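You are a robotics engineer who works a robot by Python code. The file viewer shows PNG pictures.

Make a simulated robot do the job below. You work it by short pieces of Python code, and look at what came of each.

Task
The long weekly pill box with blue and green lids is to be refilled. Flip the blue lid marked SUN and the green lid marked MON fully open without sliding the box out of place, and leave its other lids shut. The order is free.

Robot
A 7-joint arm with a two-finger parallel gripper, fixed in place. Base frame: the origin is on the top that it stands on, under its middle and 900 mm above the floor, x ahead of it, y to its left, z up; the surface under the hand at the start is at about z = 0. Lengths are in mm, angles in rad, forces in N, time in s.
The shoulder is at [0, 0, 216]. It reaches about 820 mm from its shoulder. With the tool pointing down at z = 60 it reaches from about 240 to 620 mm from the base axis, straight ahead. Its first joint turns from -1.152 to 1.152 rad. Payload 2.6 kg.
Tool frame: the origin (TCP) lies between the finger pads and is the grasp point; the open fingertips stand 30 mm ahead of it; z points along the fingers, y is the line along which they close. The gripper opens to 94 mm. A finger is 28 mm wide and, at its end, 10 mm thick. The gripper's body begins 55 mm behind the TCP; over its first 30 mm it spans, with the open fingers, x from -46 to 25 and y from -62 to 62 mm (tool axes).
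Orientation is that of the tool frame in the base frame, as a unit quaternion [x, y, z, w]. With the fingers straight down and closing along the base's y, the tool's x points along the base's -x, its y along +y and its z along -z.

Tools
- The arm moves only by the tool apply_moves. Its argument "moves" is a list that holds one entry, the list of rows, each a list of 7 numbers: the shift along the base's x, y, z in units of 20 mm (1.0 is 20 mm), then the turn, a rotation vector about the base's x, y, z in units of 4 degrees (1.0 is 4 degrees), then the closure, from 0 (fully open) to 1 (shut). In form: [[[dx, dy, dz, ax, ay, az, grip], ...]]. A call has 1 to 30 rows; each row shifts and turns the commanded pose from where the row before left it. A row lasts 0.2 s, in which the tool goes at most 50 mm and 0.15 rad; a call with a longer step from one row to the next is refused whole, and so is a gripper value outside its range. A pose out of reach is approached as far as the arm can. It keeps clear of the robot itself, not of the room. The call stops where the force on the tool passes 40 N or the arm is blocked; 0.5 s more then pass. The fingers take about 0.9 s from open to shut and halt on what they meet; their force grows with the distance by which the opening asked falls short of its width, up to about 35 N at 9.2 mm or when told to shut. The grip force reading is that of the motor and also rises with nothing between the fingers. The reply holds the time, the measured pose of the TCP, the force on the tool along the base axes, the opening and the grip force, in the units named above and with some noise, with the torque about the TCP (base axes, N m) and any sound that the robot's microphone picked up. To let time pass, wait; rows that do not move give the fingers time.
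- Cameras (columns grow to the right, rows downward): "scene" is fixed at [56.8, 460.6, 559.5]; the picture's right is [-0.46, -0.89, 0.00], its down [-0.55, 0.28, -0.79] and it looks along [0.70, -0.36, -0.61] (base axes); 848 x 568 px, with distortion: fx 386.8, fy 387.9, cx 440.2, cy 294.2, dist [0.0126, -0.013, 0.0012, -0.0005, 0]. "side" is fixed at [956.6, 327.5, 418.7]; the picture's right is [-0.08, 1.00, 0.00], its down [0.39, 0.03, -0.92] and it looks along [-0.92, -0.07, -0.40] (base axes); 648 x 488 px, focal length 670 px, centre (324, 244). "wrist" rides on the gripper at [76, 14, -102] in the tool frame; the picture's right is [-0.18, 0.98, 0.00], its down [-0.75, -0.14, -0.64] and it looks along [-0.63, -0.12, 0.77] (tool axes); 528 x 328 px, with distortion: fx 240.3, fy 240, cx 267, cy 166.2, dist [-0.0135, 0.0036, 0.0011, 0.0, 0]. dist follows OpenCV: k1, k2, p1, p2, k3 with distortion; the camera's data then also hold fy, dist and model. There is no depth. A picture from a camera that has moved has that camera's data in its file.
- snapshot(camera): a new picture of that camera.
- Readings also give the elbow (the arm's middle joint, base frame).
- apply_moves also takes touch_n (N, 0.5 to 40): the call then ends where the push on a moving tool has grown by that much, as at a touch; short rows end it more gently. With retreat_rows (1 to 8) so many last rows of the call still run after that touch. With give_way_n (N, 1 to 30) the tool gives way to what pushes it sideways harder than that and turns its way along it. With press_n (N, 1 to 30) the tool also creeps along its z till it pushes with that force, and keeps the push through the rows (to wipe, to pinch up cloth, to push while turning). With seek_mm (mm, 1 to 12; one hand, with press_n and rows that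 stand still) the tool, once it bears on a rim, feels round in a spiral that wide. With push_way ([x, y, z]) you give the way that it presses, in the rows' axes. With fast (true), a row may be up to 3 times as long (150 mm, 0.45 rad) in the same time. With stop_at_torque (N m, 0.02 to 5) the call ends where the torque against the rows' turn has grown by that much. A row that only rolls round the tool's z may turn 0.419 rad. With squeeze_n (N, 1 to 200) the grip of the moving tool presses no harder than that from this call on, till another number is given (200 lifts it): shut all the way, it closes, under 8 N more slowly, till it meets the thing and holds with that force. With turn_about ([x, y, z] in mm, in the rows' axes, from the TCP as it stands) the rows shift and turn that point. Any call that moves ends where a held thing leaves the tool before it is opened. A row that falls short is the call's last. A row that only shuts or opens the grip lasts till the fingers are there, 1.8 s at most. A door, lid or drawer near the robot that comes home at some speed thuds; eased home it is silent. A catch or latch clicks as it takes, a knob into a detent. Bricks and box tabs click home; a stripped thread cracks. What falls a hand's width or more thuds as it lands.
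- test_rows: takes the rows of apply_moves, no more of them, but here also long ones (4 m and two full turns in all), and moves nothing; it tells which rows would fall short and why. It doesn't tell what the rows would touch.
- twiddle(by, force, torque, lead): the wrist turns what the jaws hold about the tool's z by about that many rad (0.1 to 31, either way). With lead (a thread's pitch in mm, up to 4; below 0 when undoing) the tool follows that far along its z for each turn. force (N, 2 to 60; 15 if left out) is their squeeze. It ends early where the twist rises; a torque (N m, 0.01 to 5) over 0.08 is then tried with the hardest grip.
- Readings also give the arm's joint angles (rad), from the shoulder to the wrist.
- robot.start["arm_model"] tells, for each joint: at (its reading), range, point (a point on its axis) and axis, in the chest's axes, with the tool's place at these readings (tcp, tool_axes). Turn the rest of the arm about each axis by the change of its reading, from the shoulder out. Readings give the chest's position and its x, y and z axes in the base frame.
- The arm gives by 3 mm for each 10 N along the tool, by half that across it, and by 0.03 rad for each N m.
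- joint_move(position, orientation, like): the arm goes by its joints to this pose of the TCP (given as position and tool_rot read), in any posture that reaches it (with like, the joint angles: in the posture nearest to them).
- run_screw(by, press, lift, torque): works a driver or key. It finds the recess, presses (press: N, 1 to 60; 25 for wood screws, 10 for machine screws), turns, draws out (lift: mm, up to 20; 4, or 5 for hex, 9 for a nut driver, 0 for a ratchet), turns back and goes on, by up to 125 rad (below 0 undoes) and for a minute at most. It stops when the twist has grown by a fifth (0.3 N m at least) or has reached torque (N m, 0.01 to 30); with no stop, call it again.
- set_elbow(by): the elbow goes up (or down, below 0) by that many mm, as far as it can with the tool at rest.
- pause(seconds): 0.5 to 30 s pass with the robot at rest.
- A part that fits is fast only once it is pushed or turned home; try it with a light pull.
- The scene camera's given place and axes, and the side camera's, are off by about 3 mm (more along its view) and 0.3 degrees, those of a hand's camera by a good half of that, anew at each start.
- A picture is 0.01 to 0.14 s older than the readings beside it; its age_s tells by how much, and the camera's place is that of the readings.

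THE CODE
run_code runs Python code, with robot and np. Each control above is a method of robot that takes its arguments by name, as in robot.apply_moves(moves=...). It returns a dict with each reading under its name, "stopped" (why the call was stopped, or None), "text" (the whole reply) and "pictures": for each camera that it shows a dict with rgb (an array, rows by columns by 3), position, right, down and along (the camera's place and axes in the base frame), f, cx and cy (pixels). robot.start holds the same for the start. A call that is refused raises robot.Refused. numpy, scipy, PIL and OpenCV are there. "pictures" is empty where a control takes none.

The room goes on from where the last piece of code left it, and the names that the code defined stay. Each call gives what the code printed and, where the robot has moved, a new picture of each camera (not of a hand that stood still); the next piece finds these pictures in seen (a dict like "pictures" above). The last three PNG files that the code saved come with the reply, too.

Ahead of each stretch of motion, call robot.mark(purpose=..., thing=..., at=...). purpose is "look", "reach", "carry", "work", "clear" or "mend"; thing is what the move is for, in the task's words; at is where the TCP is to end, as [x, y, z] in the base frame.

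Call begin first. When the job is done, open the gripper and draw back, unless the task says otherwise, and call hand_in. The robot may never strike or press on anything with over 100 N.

Request:
begin()

```text
The code runs in /workdir/runs/start0.
time: 0.0
position: [373.5, 208.0, 313.6]
tool_rot: [0.0, 1.0, 0.0, 0.0]
contact_force: [-0.5, 0.3, -0.4]
ft_torque: [0.01, 0.03, -0.02]
gripper_width: 93.9
grasp_force: 0.1
joint angles: [-0.459, 0.295, 0.063, 1.333, -0.595, 1.831, -0.058]
elbow: [103.3, 52.8, 504.8]
chest position: [-0.4, 0.1, 216.5]
chest axes: [[1.0, 0.0002, 0.0], [-0.0002, 1.0, 0.0], [0.0, 0.0, 1.0]]
at 0 s; pictures: scene, wrist, side
```

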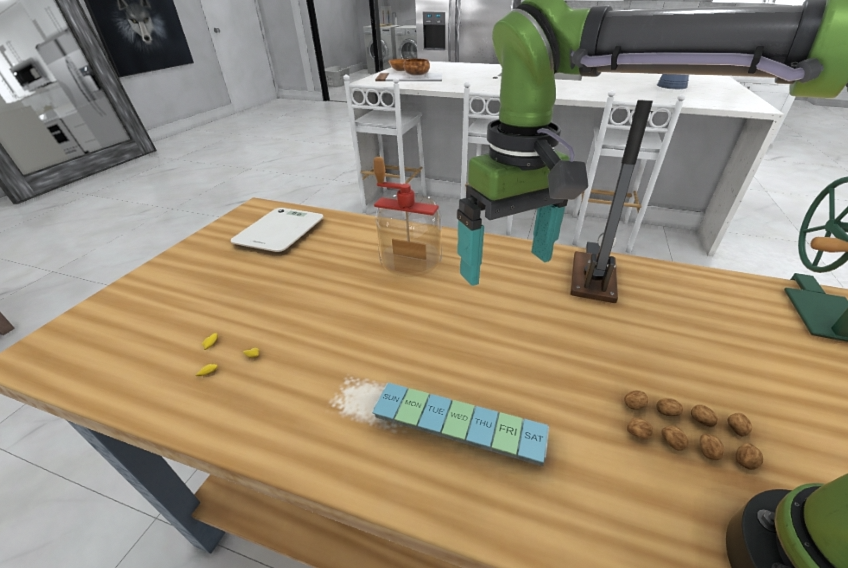

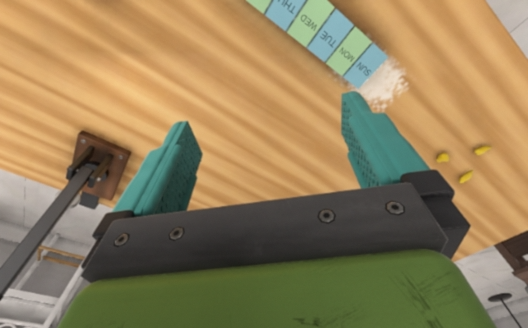

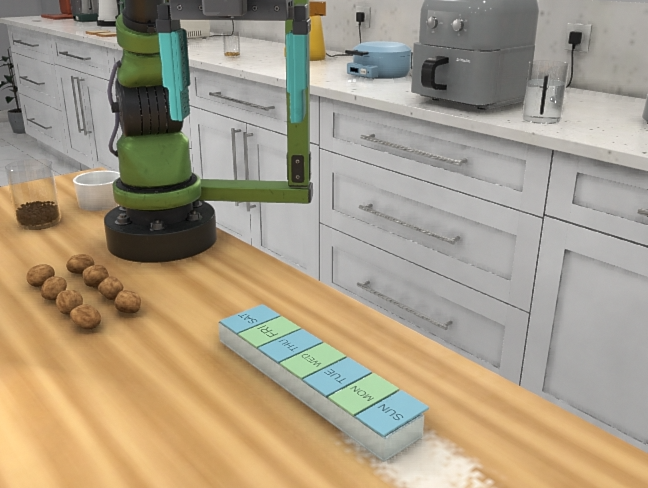

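```python
from PIL import Image
import cv2
print(robot.start.keys())
print(robot.start['arm_model'])
P=robot.start['pictures']
for k,v in P.items():
    print(k,{a:b for a,b in v.items() if a!='rgb'})
def crop(p,box,s,name):
    im=Image.fromarray(np.asarray(p['rgb']).astype(np.uint8)).crop(box)
    im=im.resize((im.width*s,im.height*s),Image.BICUBIC); im.save(name)
crop(P['scene'],(350,360,570,480),6,'a.png')
crop(P['side'],(200,290,460,480),5,'b.png')
crop(P['wrist'],(230,0,430,120),6,'c.png')
```

```text
dict_keys(['stopped', 'text', 'time', 'position', 'tool_rot', 'contact_force', 'ft_torque', 'gripper_width', 'grasp_force', 'joint angles', 'elbow', 'chest position', 'chest axes', 'pictures', 'arm_model'])
{'at': [-0.45955, 0.29548, 0.06213, 1.33361, -0.59481, 1.8305, -0.05672], 'range': [[-1.11701, 1.11701], [-1.46608, 2.05949], [-2.56563, 2.56563], [0.03491, 2.56563], [-2.86234, 2.86234], [-2.86234, 2.86234], [-3.00197, 3.00197]], 'point': [[0.0, 0.0, -116.0], [0.0, 0.0, 0.0], [24.3, 12.0, 89.0], [103.9, 53.4, 288.5], [191.5, 102.9, 310.5], [374.1, 207.5, 298.4], [374.1, 207.5, 233.4]], 'axis': [[0.0, 0.0, -1.0], [-0.4436, 0.8962, 0.0], [0.261, 0.1292, 0.9567], [-0.4959, 0.8682, 0.0181], [0.8664, 0.4961, -0.0577], [0.049, 0.8645, -0.5002], [0.0, 0.0, -1.0]], 'slides': [False, False, False, False, False, False, False], 'tcp': [374.1, 207.5, 98.4], 'tool_axes': [[-1.0, -0.0001, 0.0], [-0.0001, 1.0, 0.0], [0.0, 0.0, -1.0]]}
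scene {'position': array([ 56.8, 460.6, 559.5]), 'right': array([-0.4568, -0.8896,  0.    ]), 'down': array([-0.5465,  0.2806, -0.7891]), 'along': array([ 0.702 , -0.3604, -0.6143]), 'f': 386.8, 'cx': 440.2, 'cy': 294.2, 'fy': 387.9, 'dist': array([ 0.0126, -0.013 ,  0.0012, -0.0005,  0.    ]), 'model': 'radial', 'age_s': 0.019}
wrist {'position': array([298.2, 220.2, 416.8]), 'right': array([ 1.833e-01,  9.831e-01, -1.000e-04]), 'down': array([ 0.7542, -0.1405,  0.6415]), 'along': array([ 0.6307, -0.1176, -0.7671]), 'f': 240.3, 'cx': 267.0, 'cy': 166.2, 'fy': 240.0, 'dist': array([-0.0135,  0.0036,  0.0011,  0.    ,  0.    ]), 'model': 'radial', 'age_s': 0.034}
side {'position': array([956.6, 327.5, 418.7]), 'right': array([-0.0762,  0.9971,  0.    ]), 'down': array([ 0.394 ,  0.0301, -0.9186]), 'along': array([-0.9159, -0.07  , -0.3952]), 'f': 670.4, 'cx': 324.0, 'cy': 244.0, 'age_s': 0.019}
at 0 s; pictures: a.png, b.png, c.png
```

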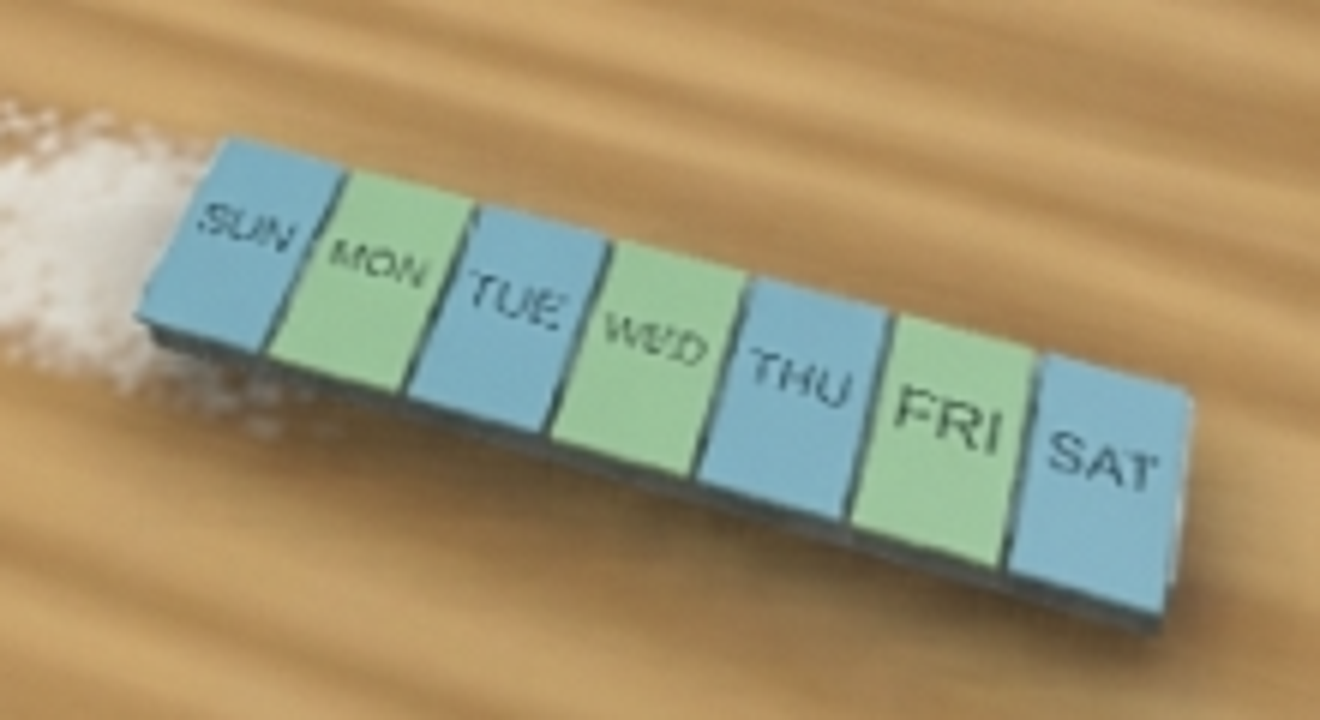

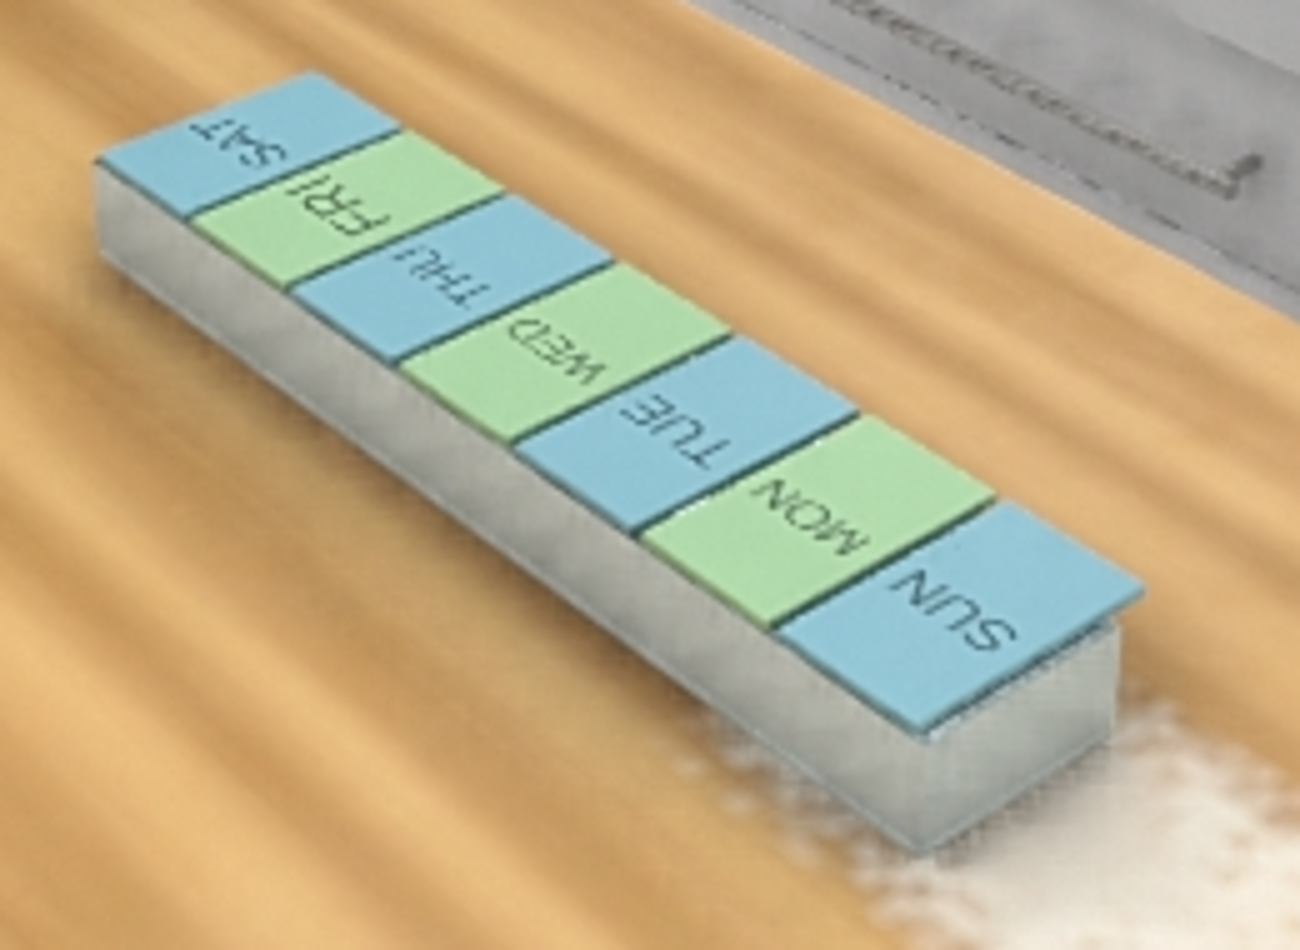

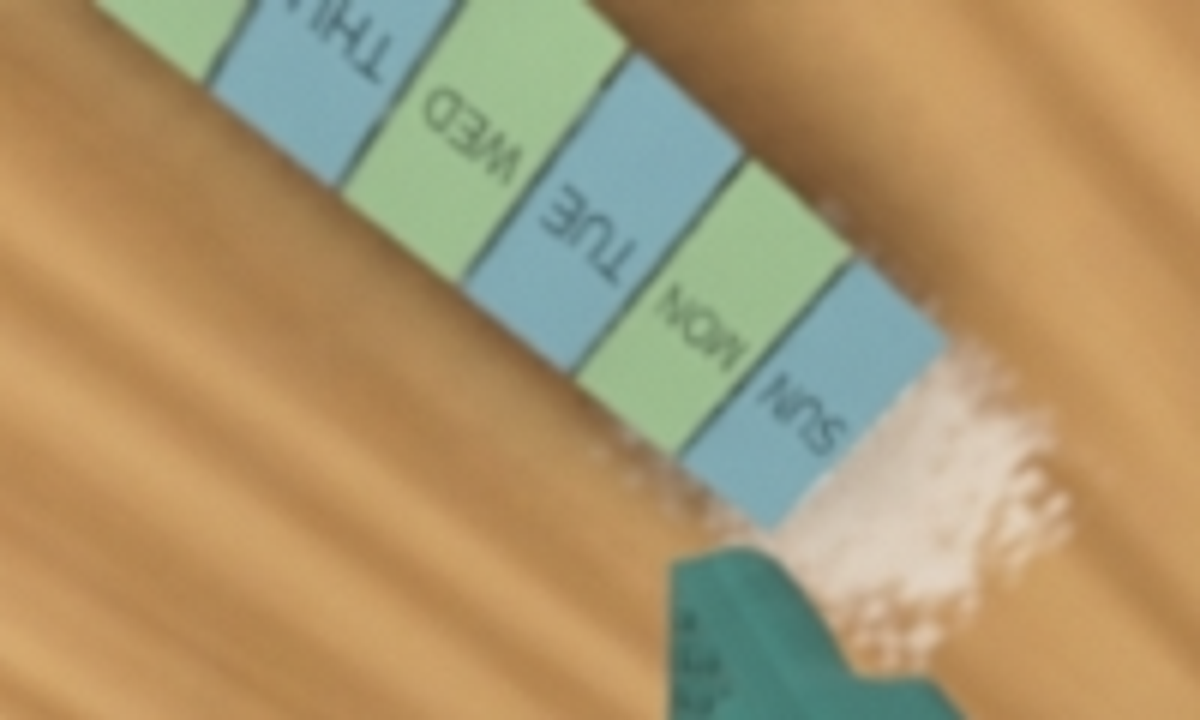

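```python
from scipy.optimize import least_squares
from scipy.spatial.transform import Rotation as R
np.set_printoptions(precision=2,suppress=True)
def KD(p):
    return np.array([[p['f'],0,p['cx']],[0,p.get('fy',p['f']),p['cy']],[0,0,1.]]), np.array(p.get('dist',np.zeros(5)),float)
def M(p): return np.array([p['right'],p['down'],p['along']],float)
def proj(p,X):
    X=np.atleast_2d(X).astype(float); K,D=KD(p)
    c=(X-p['position'])@M(p).T
    return cv2.projectPoints(c,np.zeros(3),np.zeros(3),K,D)[0][:,0]
def ray(p,uv):
    K,D=KD(p); n=cv2.undistortPoints(np.array([[uv]],float),K,D)[0,0]
    d=np.array([n[0],n[1],1])@M(p); return d/np.linalg.norm(d)
def onz(p,uv,z):
    d=ray(p,uv); o=np.array(p['position']); return o+d*(z-o[2])/d[2]
def tri(obs):
    A=np.zeros((3,3));b=np.zeros(3)
    for p,uv in obs:
        d=ray(p,uv);Q=np.eye(3)-np.outer(d,d);A+=Q;b+=Q@p['position']
    X=np.linalg.solve(A,b); return X,[proj(p,X)[0]-uv for p,uv in obs]
def avg(cam,n=8):
    ps=[robot.snapshot(camera=cam)['pictures'][cam] for _ in range(n)]
    p=dict(ps[-1]); p['rgb']=np.mean([np.asarray(q['rgb'],float) for q in ps],0); return p
sc=lambda x,y:np.array([350+x/6-.5,360+y/6-.5])
si=lambda x,y:np.array([200+x/5-.5,290+y/5-.5])
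wr=lambda x,y:np.array([230+x/6-.5,y/6-.5])
pts={'SUNfront':[(P['scene'],sc(136,317)),(P['side'],si(1145,587)),(P['wrist'],wr(950,343))],
'SUNback':[(P['scene'],sc(229,137)),(P['side'],si(920,727)),(P['wrist'],wr(772,533))],
'SM f':[(P['scene'],sc(267,354)),(P['side'],si(1000,497)),(P['wrist'],wr(853,256))],
'SM b':[(P['scene'],sc(348,171)),(P['side'],si(773,627)),(P['wrist'],wr(677,459))],
'MT f':[(P['scene'],sc(405,394)),(P['side'],si(861,411)),(P['wrist'],wr(748,155))],
'MT b':[(P['scene'],sc(478,204)),(P['side'],si(636,533)),(P['wrist'],wr(573,376))],
'SATf':[(P['scene'],sc(1162,613)),(P['side'],si(313,69))],
'SATb':[(P['scene'],sc(1191,391)),(P['side'],si(96,160))]}
for k,o in pts.items(): print(k,*tri(o))
for uv in [(920,855),(1113,738),(100,258)]: print(onz(P['side'],si(*uv),0))
A={c:avg(c) for c in ['scene','side']}
crop(A['side'],(340,370,440,475),12,'a.png')
crop(A['scene'],(360,370,460,440),12,'b.png')
```

```text
SUNfront [436.36 384.94  30.95] [array([1.52, 0.38]), array([-0.67,  0.97]), array([2.09, 0.55])]
SUNback [479.78 342.37  31.82] [array([1.13, 0.91]), array([-1.23,  0.42]), array([1.7 , 1.05])]
SM f [410.38 358.48  31.22] [array([1.24, 0.1 ]), array([-0.86,  0.93]), array([2.01, 0.17])]
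SM b [453.88 316.22  31.7 ] [array([1.37, 0.51]), array([-0.56,  0.57]), array([1.66, 0.77])]
MT f [383.17 331.5   31.52] [array([ 1.06, -0.01]), array([-0.55,  0.71]), array([1.61, 0.08])]
MT b [427.13 289.09  31.84] [array([1.07, 0.48]), array([-0.56,  0.3 ]), array([1.35, 0.72])]
SATf [247.81 197.95  32.46] [array([-0.2 ,  0.13]), array([-0.24, -0.08])]
SATb [292.01 153.5   31.25] [array([-0.77,  0.55]), array([-1.11, -0.57])]
[475.22 344.58   0.  ]
[440.32 381.17   0.  ]
[285.29 152.28   0.  ]
at 0 s; pictures: a.png, b.png
```

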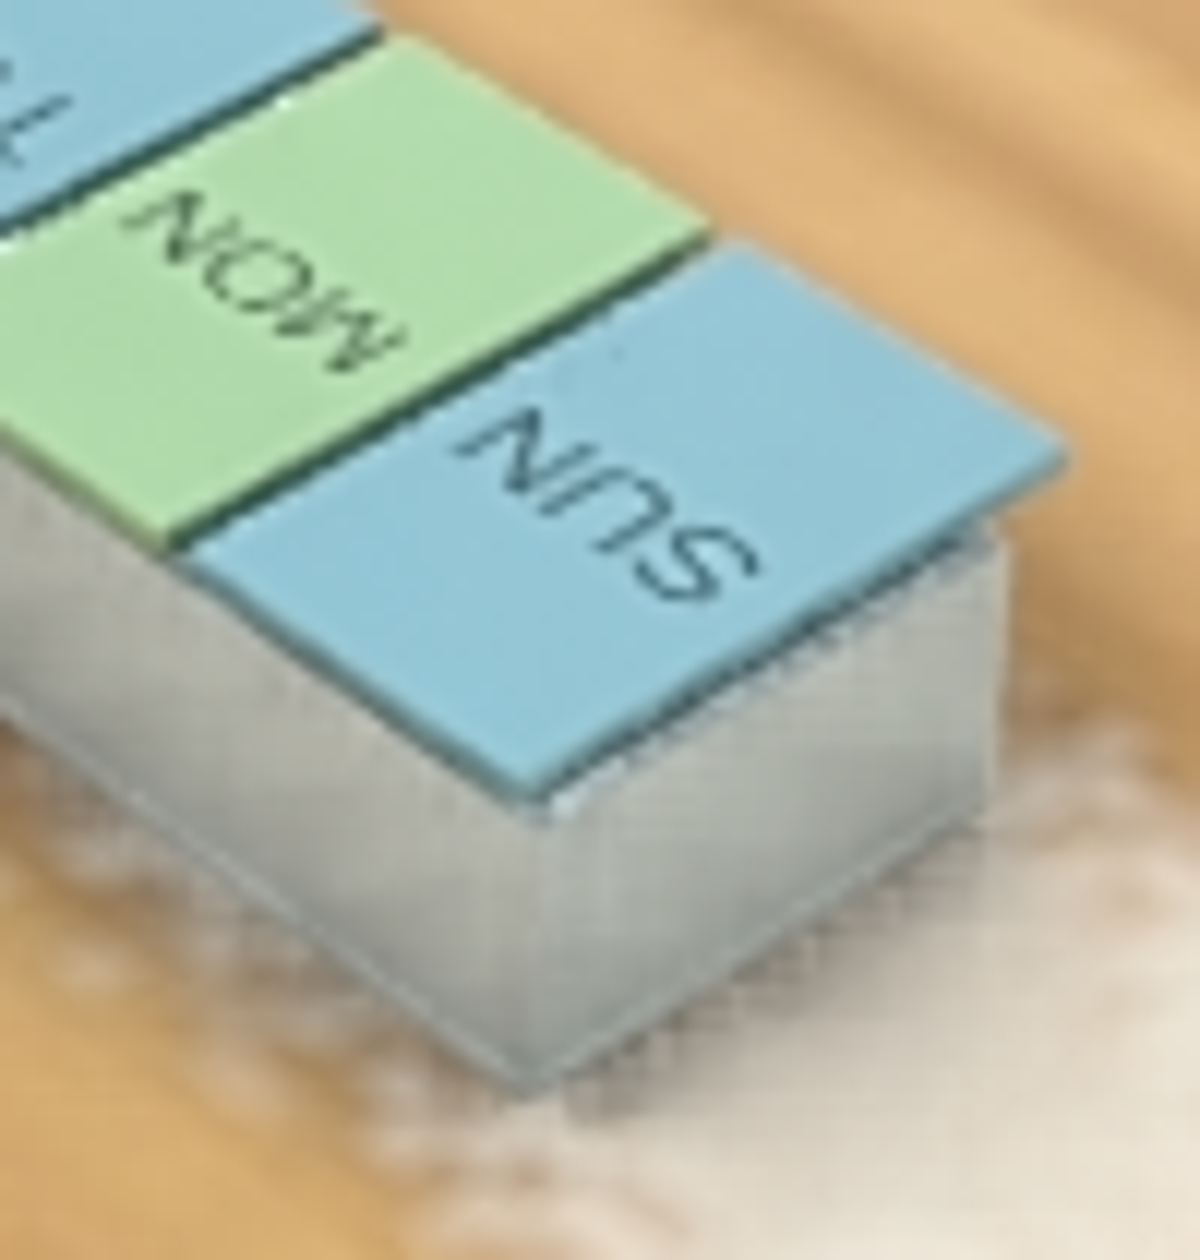

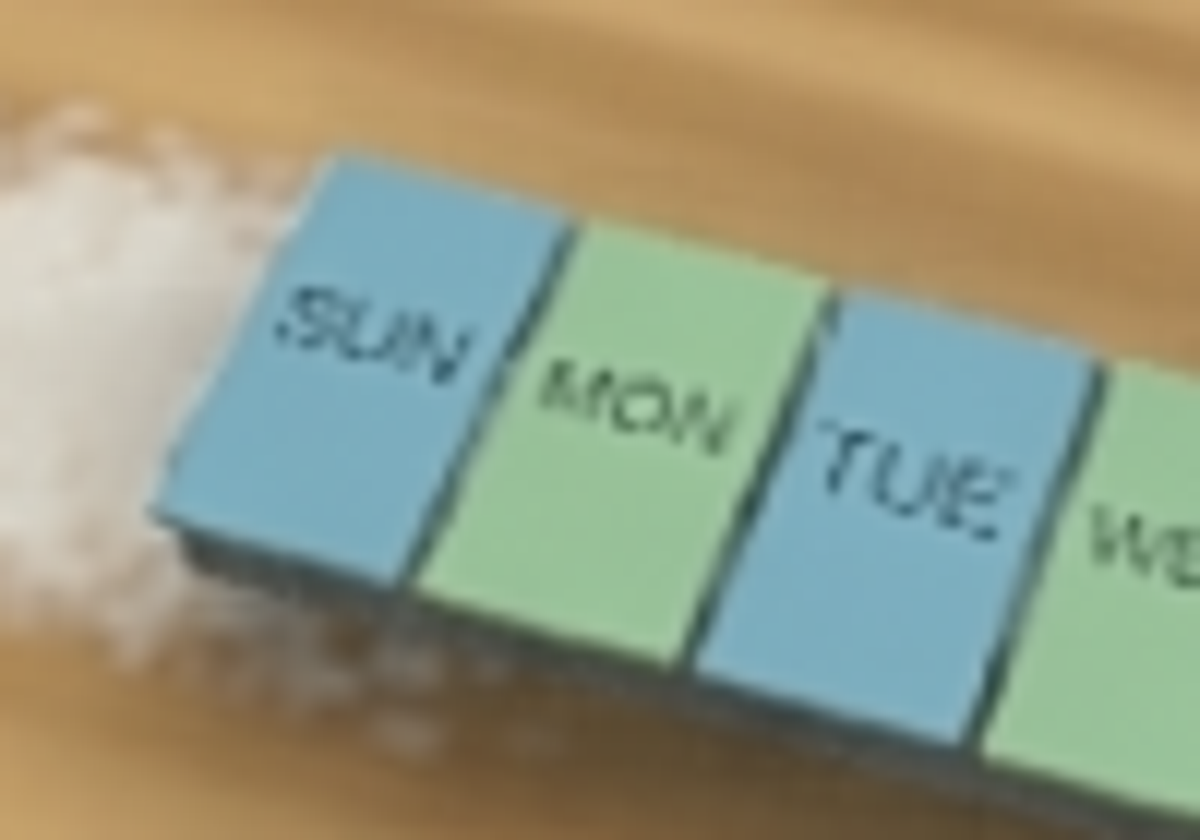

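```python
A['wrist']=avg('wrist')
crop(A['scene'],(440,110,600,300),6,'a.png')
crop(A['side'],(140,0,330,140),7,'b.png')
crop(A['wrist'],(60,70,480,300),3,'c.png')
```

```text
at 0 s; pictures: a.png, b.png, c.png
```

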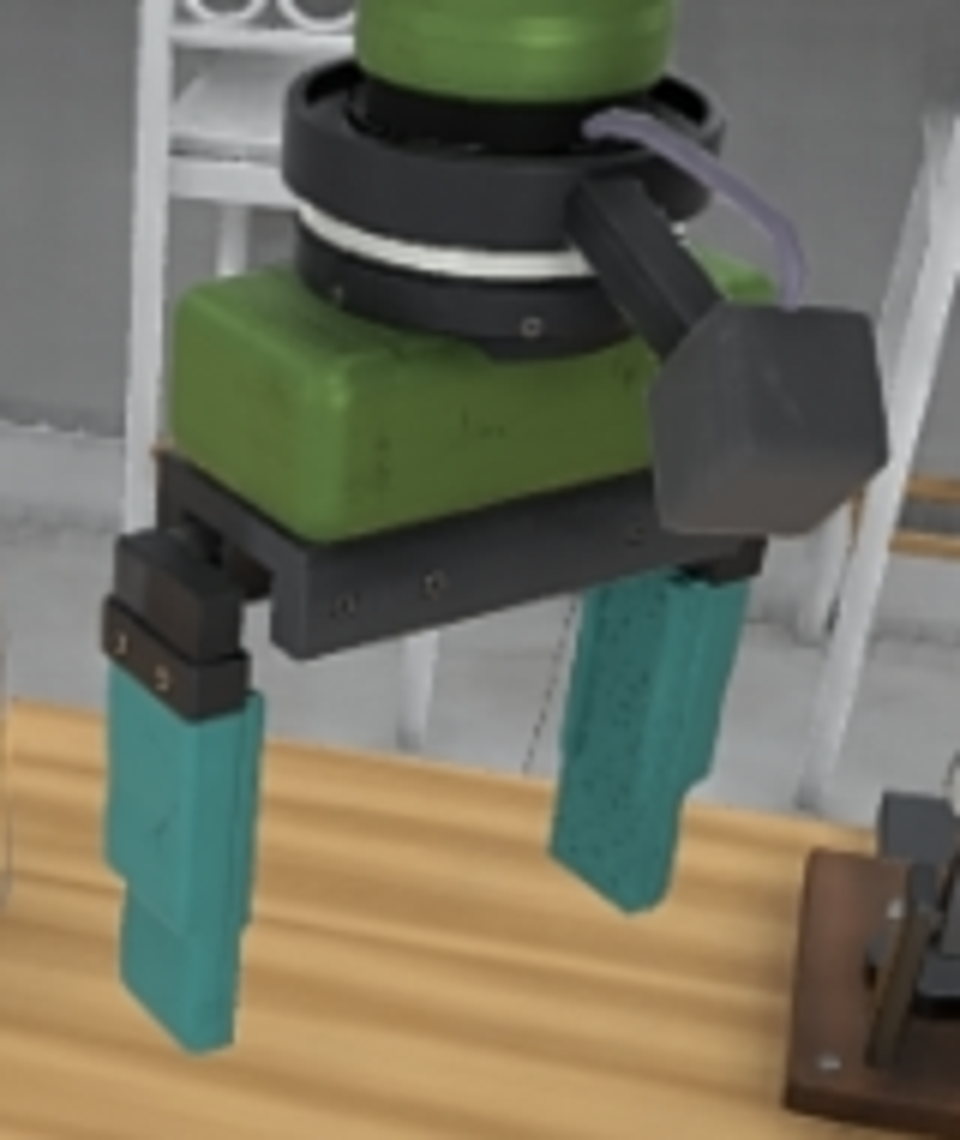

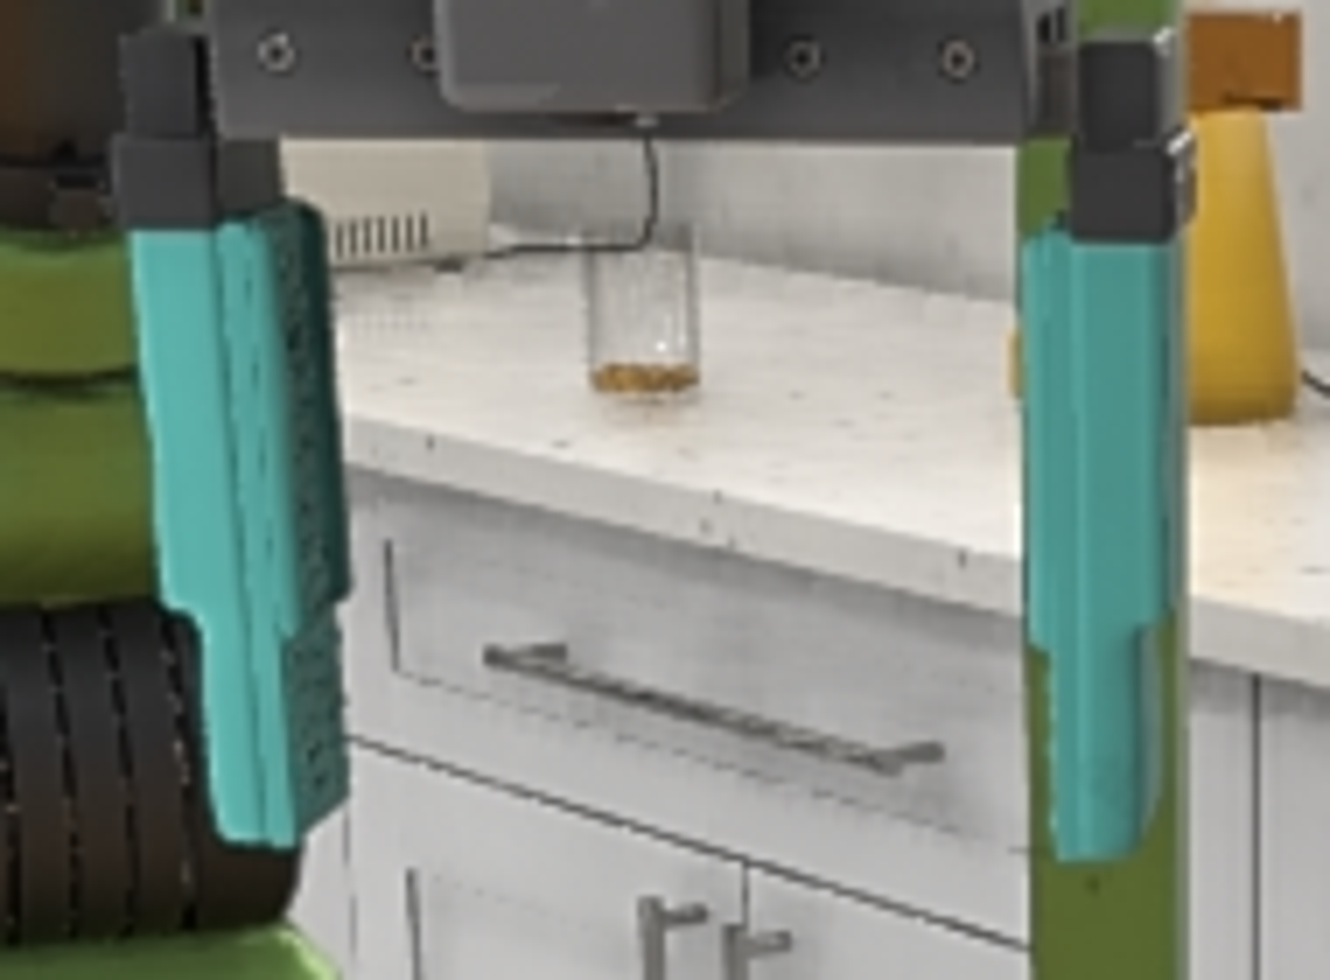

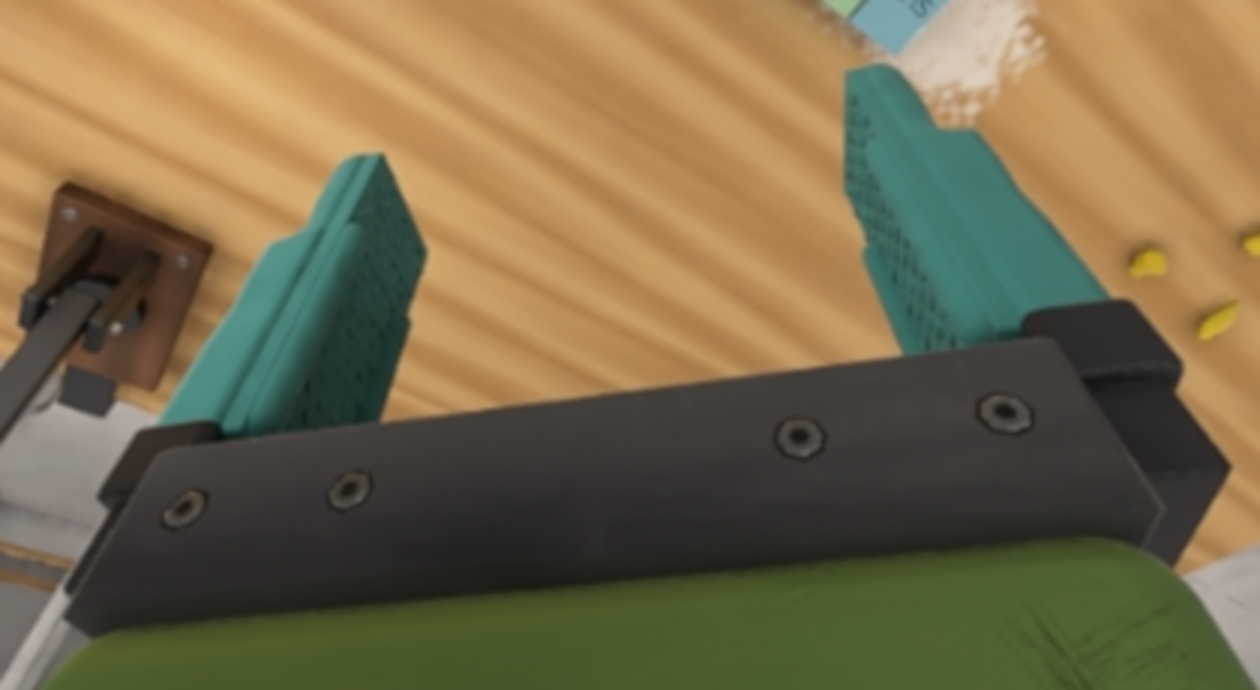

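```python
from PIL import ImageDraw
st=robot.start
def boxedges(lo,hi):
    c=[np.array([x,y,z]) for x in (lo[0],hi[0]) for y in (lo[1],hi[1]) for z in (lo[2],hi[2])]
    return [(c[i],c[j]) for i in range(8) for j in range(i) if bin(i^j).count('1')==1]
def handedges(pos,q,w):
    Rm=R.from_quat(q).as_matrix();E=[]
    for lo,hi in [((-14,w/2,0),(14,w/2+10,30)),((-14,-w/2-10,0),(14,-w/2,30)),((-25,-50,-110),(25,50,-55))]:
        E+=[(pos+Rm@a,pos+Rm@b) for a,b in boxedges(lo,hi)]
    return E
def over(p,box,s,name,E):
    im=Image.fromarray(np.asarray(p['rgb']).astype(np.uint8)).crop(box)
    im=im.resize((im.width*s,im.height*s),Image.BICUBIC); d=ImageDraw.Draw(im)
    for a,b in E:
        uv=(proj(p,[a,b])+.5-np.array(box[:2]))*s
        d.line([tuple(uv[0]),tuple(uv[1])],fill=(255,0,0),width=1)
    im.save(name)
rs=[robot.snapshot(camera='wrist') for _ in range(4)]
for r in rs: print(r['text'], r['pictures']['wrist']['position'])
E=handedges(np.array(st['position']),st['tool_rot'],94)
over(A['scene'],(440,110,600,300),6,'a.png',E)
over(A['side'],(140,0,330,140),7,'b.png',E)
over(A['wrist'],(60,70,480,300),3,'c.png',E)
```

```text
taken [298.2 220.2 416.8]
taken [298.2 220.2 416.8]
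taken [298.2 220.2 416.8]
taken [298.2 220.2 416.8]
at 0 s; pictures: a.png, b.png, c.png
```

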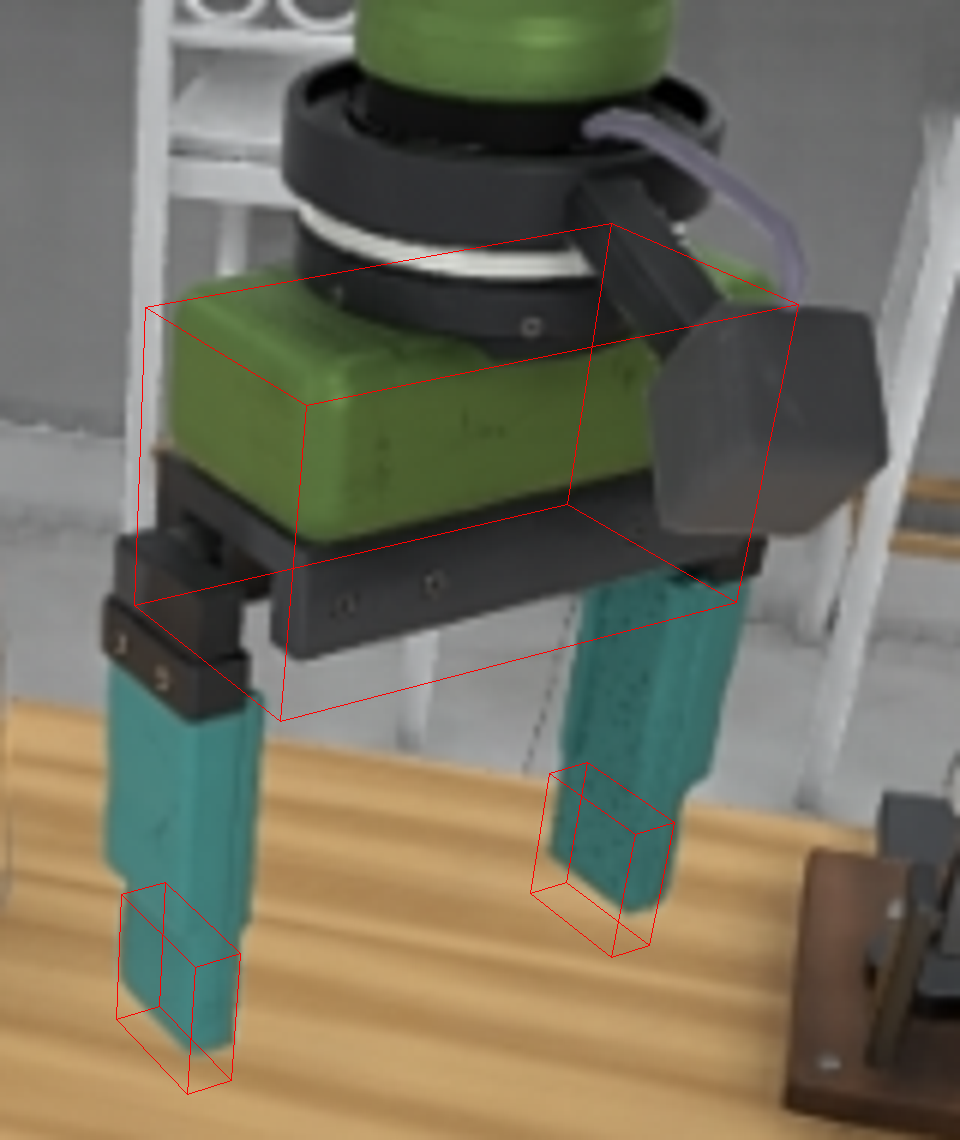

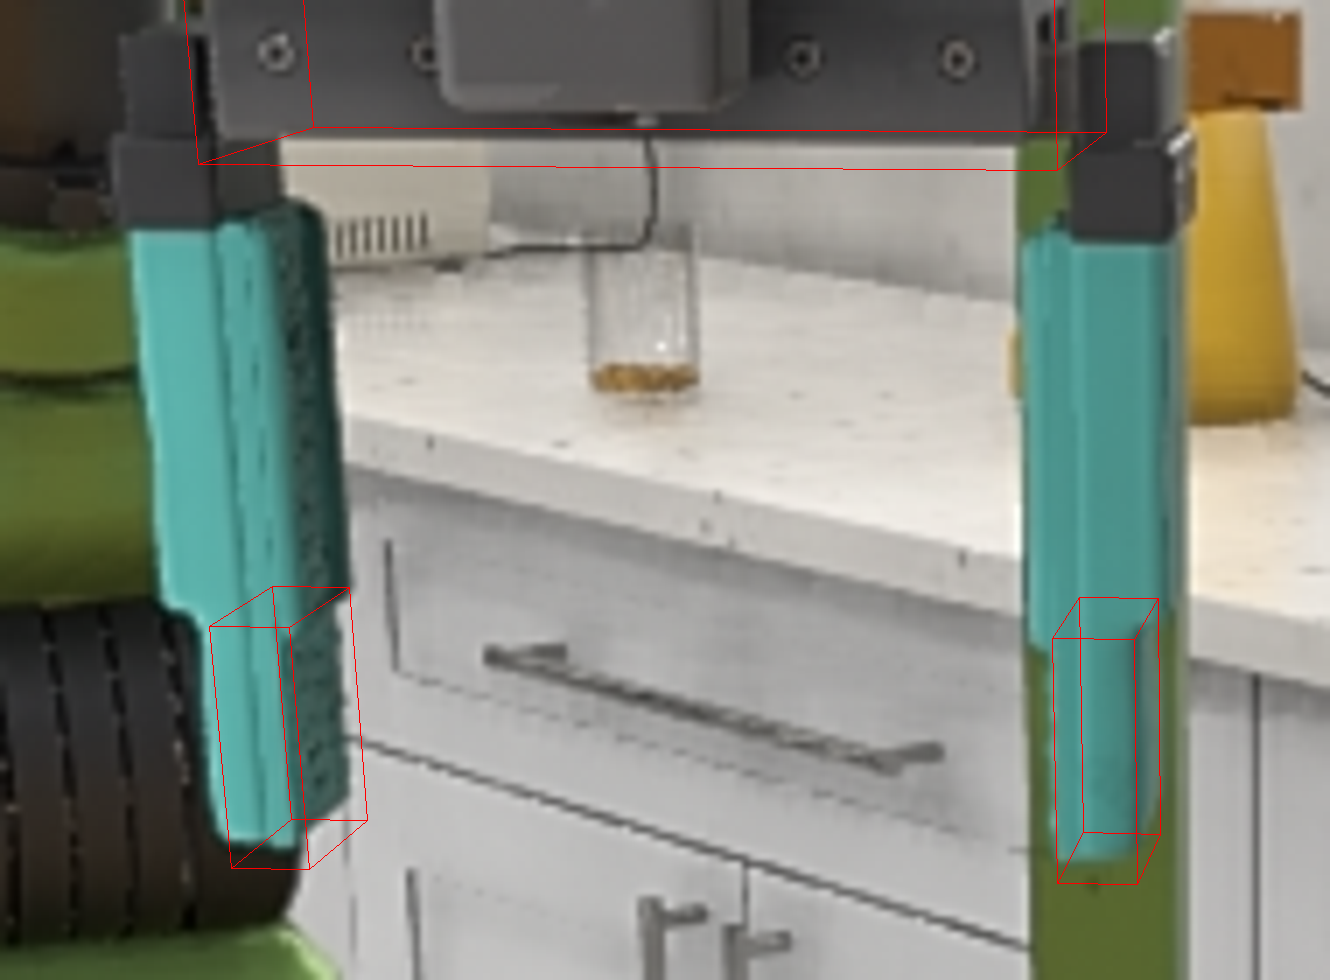

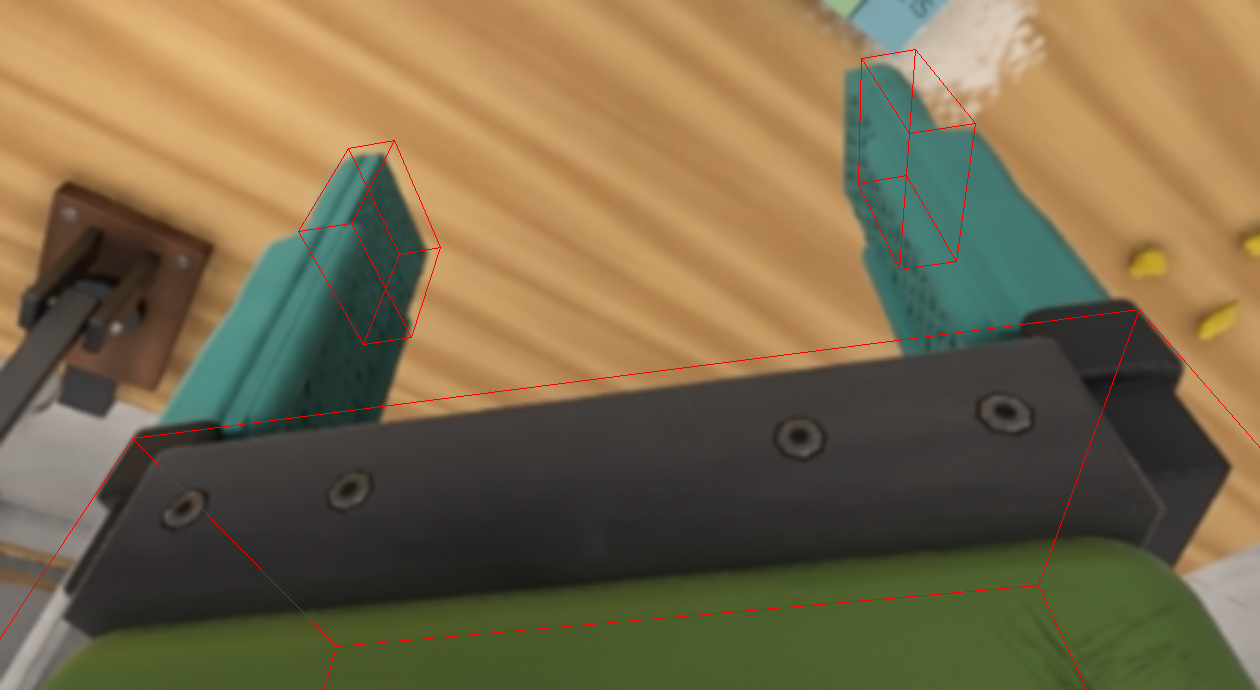

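```python
O=np.array([453.9,316.2,0.]); yaw=np.radians(45.0)
U=np.array([np.cos(yaw),np.sin(yaw),0]); N=np.array([-np.sin(yaw),np.cos(yaw),0]); Z=np.array([0,0,1.])
def B(u,n,z): return O+u*U+n*N+z*Z
def toB(X): X=np.array(X)-O; return np.array([X@U,X@N,X[2]])
def Rt(th):
    th=np.radians(th); z=-N*np.cos(th)-Z*np.sin(th); x=-U; return R.from_matrix(np.array([x,np.cross(z,x),z]).T)
def tippose(u,n,z,th):
    r=Rt(th); return B(u,n,z)-r.apply([0,0,30]),r
def rows_of(cur,poses,g):
    rows=[];p0,r0=cur
    for i,(p,r) in enumerate(poses):
        gg=g[i] if hasattr(g,'__len__') else g
        rows.append([*map(float,(p-p0)/20),*map(float,np.degrees((r*r0.inv()).as_rotvec())/4),float(gg)]);p0,r0=p,r
    return rows
def line(a,b,n,ctrl=None):
    out=[];rv=(b[1]*a[1].inv()).as_rotvec()
    c=(a[0]+b[0])/2 if ctrl is None else ctrl
    for i in range(1,n+1):
        t=i/n;s=t*t*(3-2*t)
        out.append(((1-s)**2*a[0]+2*s*(1-s)*c+s*s*b[0],R.from_rotvec(rv*s)*a[1]))
    return out
cur=(np.array([374.0,207.7,314.2]),R.from_quat(st['tool_rot']))
print('pole',onz(P['side'],(298,190),100))
for th in (30,35,40):
    pre=tippose(21,82,35,th)
    path=line(cur,pre,16,ctrl=np.array([385,370,220.]))
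    ext=[tippose(21,72,14,th),tippose(21,60,14,th),tippose(21,55,45,th),tippose(21,30,68,th),tippose(21,0,75,th),tippose(21,-25,68,th),tippose(-15,72,60,th),tippose(-15,72,14,th),tippose(-15,60,14,th)]
    r=robot.test_rows(moves=[rows_of(cur,path+ext,1)]); print(th,pre[0],r['text'])
```

```text
pole [ 19.29 217.27 100.  ]
30 [392.4 407.4  50. ] every row is in reach
35 [393.39 406.41  52.21] every row is in reach
40 [394.52 405.28  54.28] every row is in reach
at 0 s; pictures: scene, wrist, side
```

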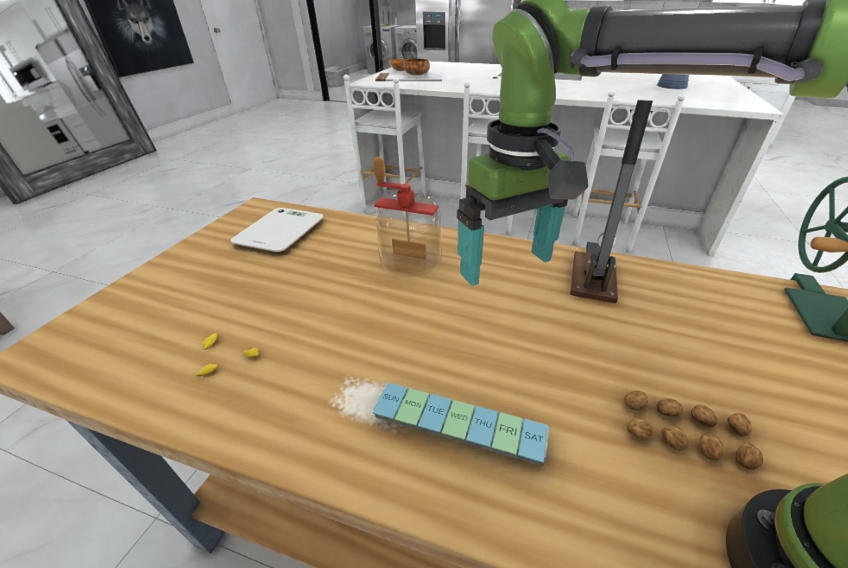

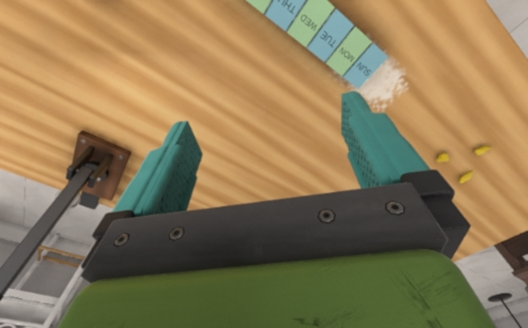

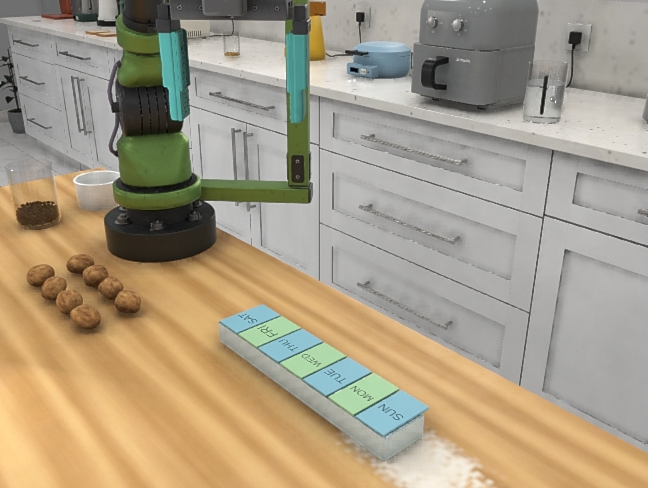

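```python
TH=33
pre=tippose(21,82,28,TH)
path=line(cur,pre,16,ctrl=np.array([385,370,220.]))
robot.mark(purpose='reach',thing='blue lid marked SUN',at=[float(v) for v in pre[0]])
r=robot.apply_moves(moves=[rows_of(cur,path,1)])
print(r['text']); cur=pre
def rep(r):
    Rm=R.from_quat(r['tool_rot']); tip=np.array(r['position'])+Rm.apply([0,0,30])
    print('tip',toB(tip),'roterr',np.degrees((Rm*cur[1].inv()).as_rotvec()),'poserr',np.array(r['position'])-cur[0])
rep(r)
A1={c:avg(c,4) for c in ['scene','side','wrist']}
def boxE():
    E=[]
    for lo,hi in [((0.5,0,29),(37.5,61,31.5)),((-37.5,0,29),(-.5,61,31.5)),((-229,0,0),(39,51,29))]:
        E+=[(B(*a),B(*b)) for a,b in boxedges(lo,hi)]
    return E
E=handedges(np.array(r['position']),r['tool_rot'],0)+boxE(); r1=r
over(A1['side'],(320,340,520,480),6,'a.png',E)
over(A1['wrist'],(0,0,528,328),3,'b.png',E)
```

```text
time: 3.7
position: [393.1, 408.0, 45.1]
tool_rot: [-0.337, 0.811, -0.442, 0.183]
contact_force: [0.1, -0.2, -0.9]
ft_torque: [-0.04, 0.02, -0.01]
gripper_width: 0.0
grasp_force: 27.8
joint angles: [-1.021, 1.304, 0.185, 0.757, -1.73, 1.948, -0.037]
elbow: [153.4, 262.8, 270.3]
joints allow a turn about the tool's z of: [3.142, -2.967]
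chest position: [-0.4, 0.1, 216.5]
chest axes: [[1.0, 0.0, 0.0], [0.0, 1.0, 0.0], [0.0, 0.0, 1.0]]
tip [21.94 82.7  28.83] roterr [-0.15 -0.07  0.1 ] poserr [0.12 1.18 0.76]
at 4 s; pictures: scene, wrist, side, a.png, b.png
```

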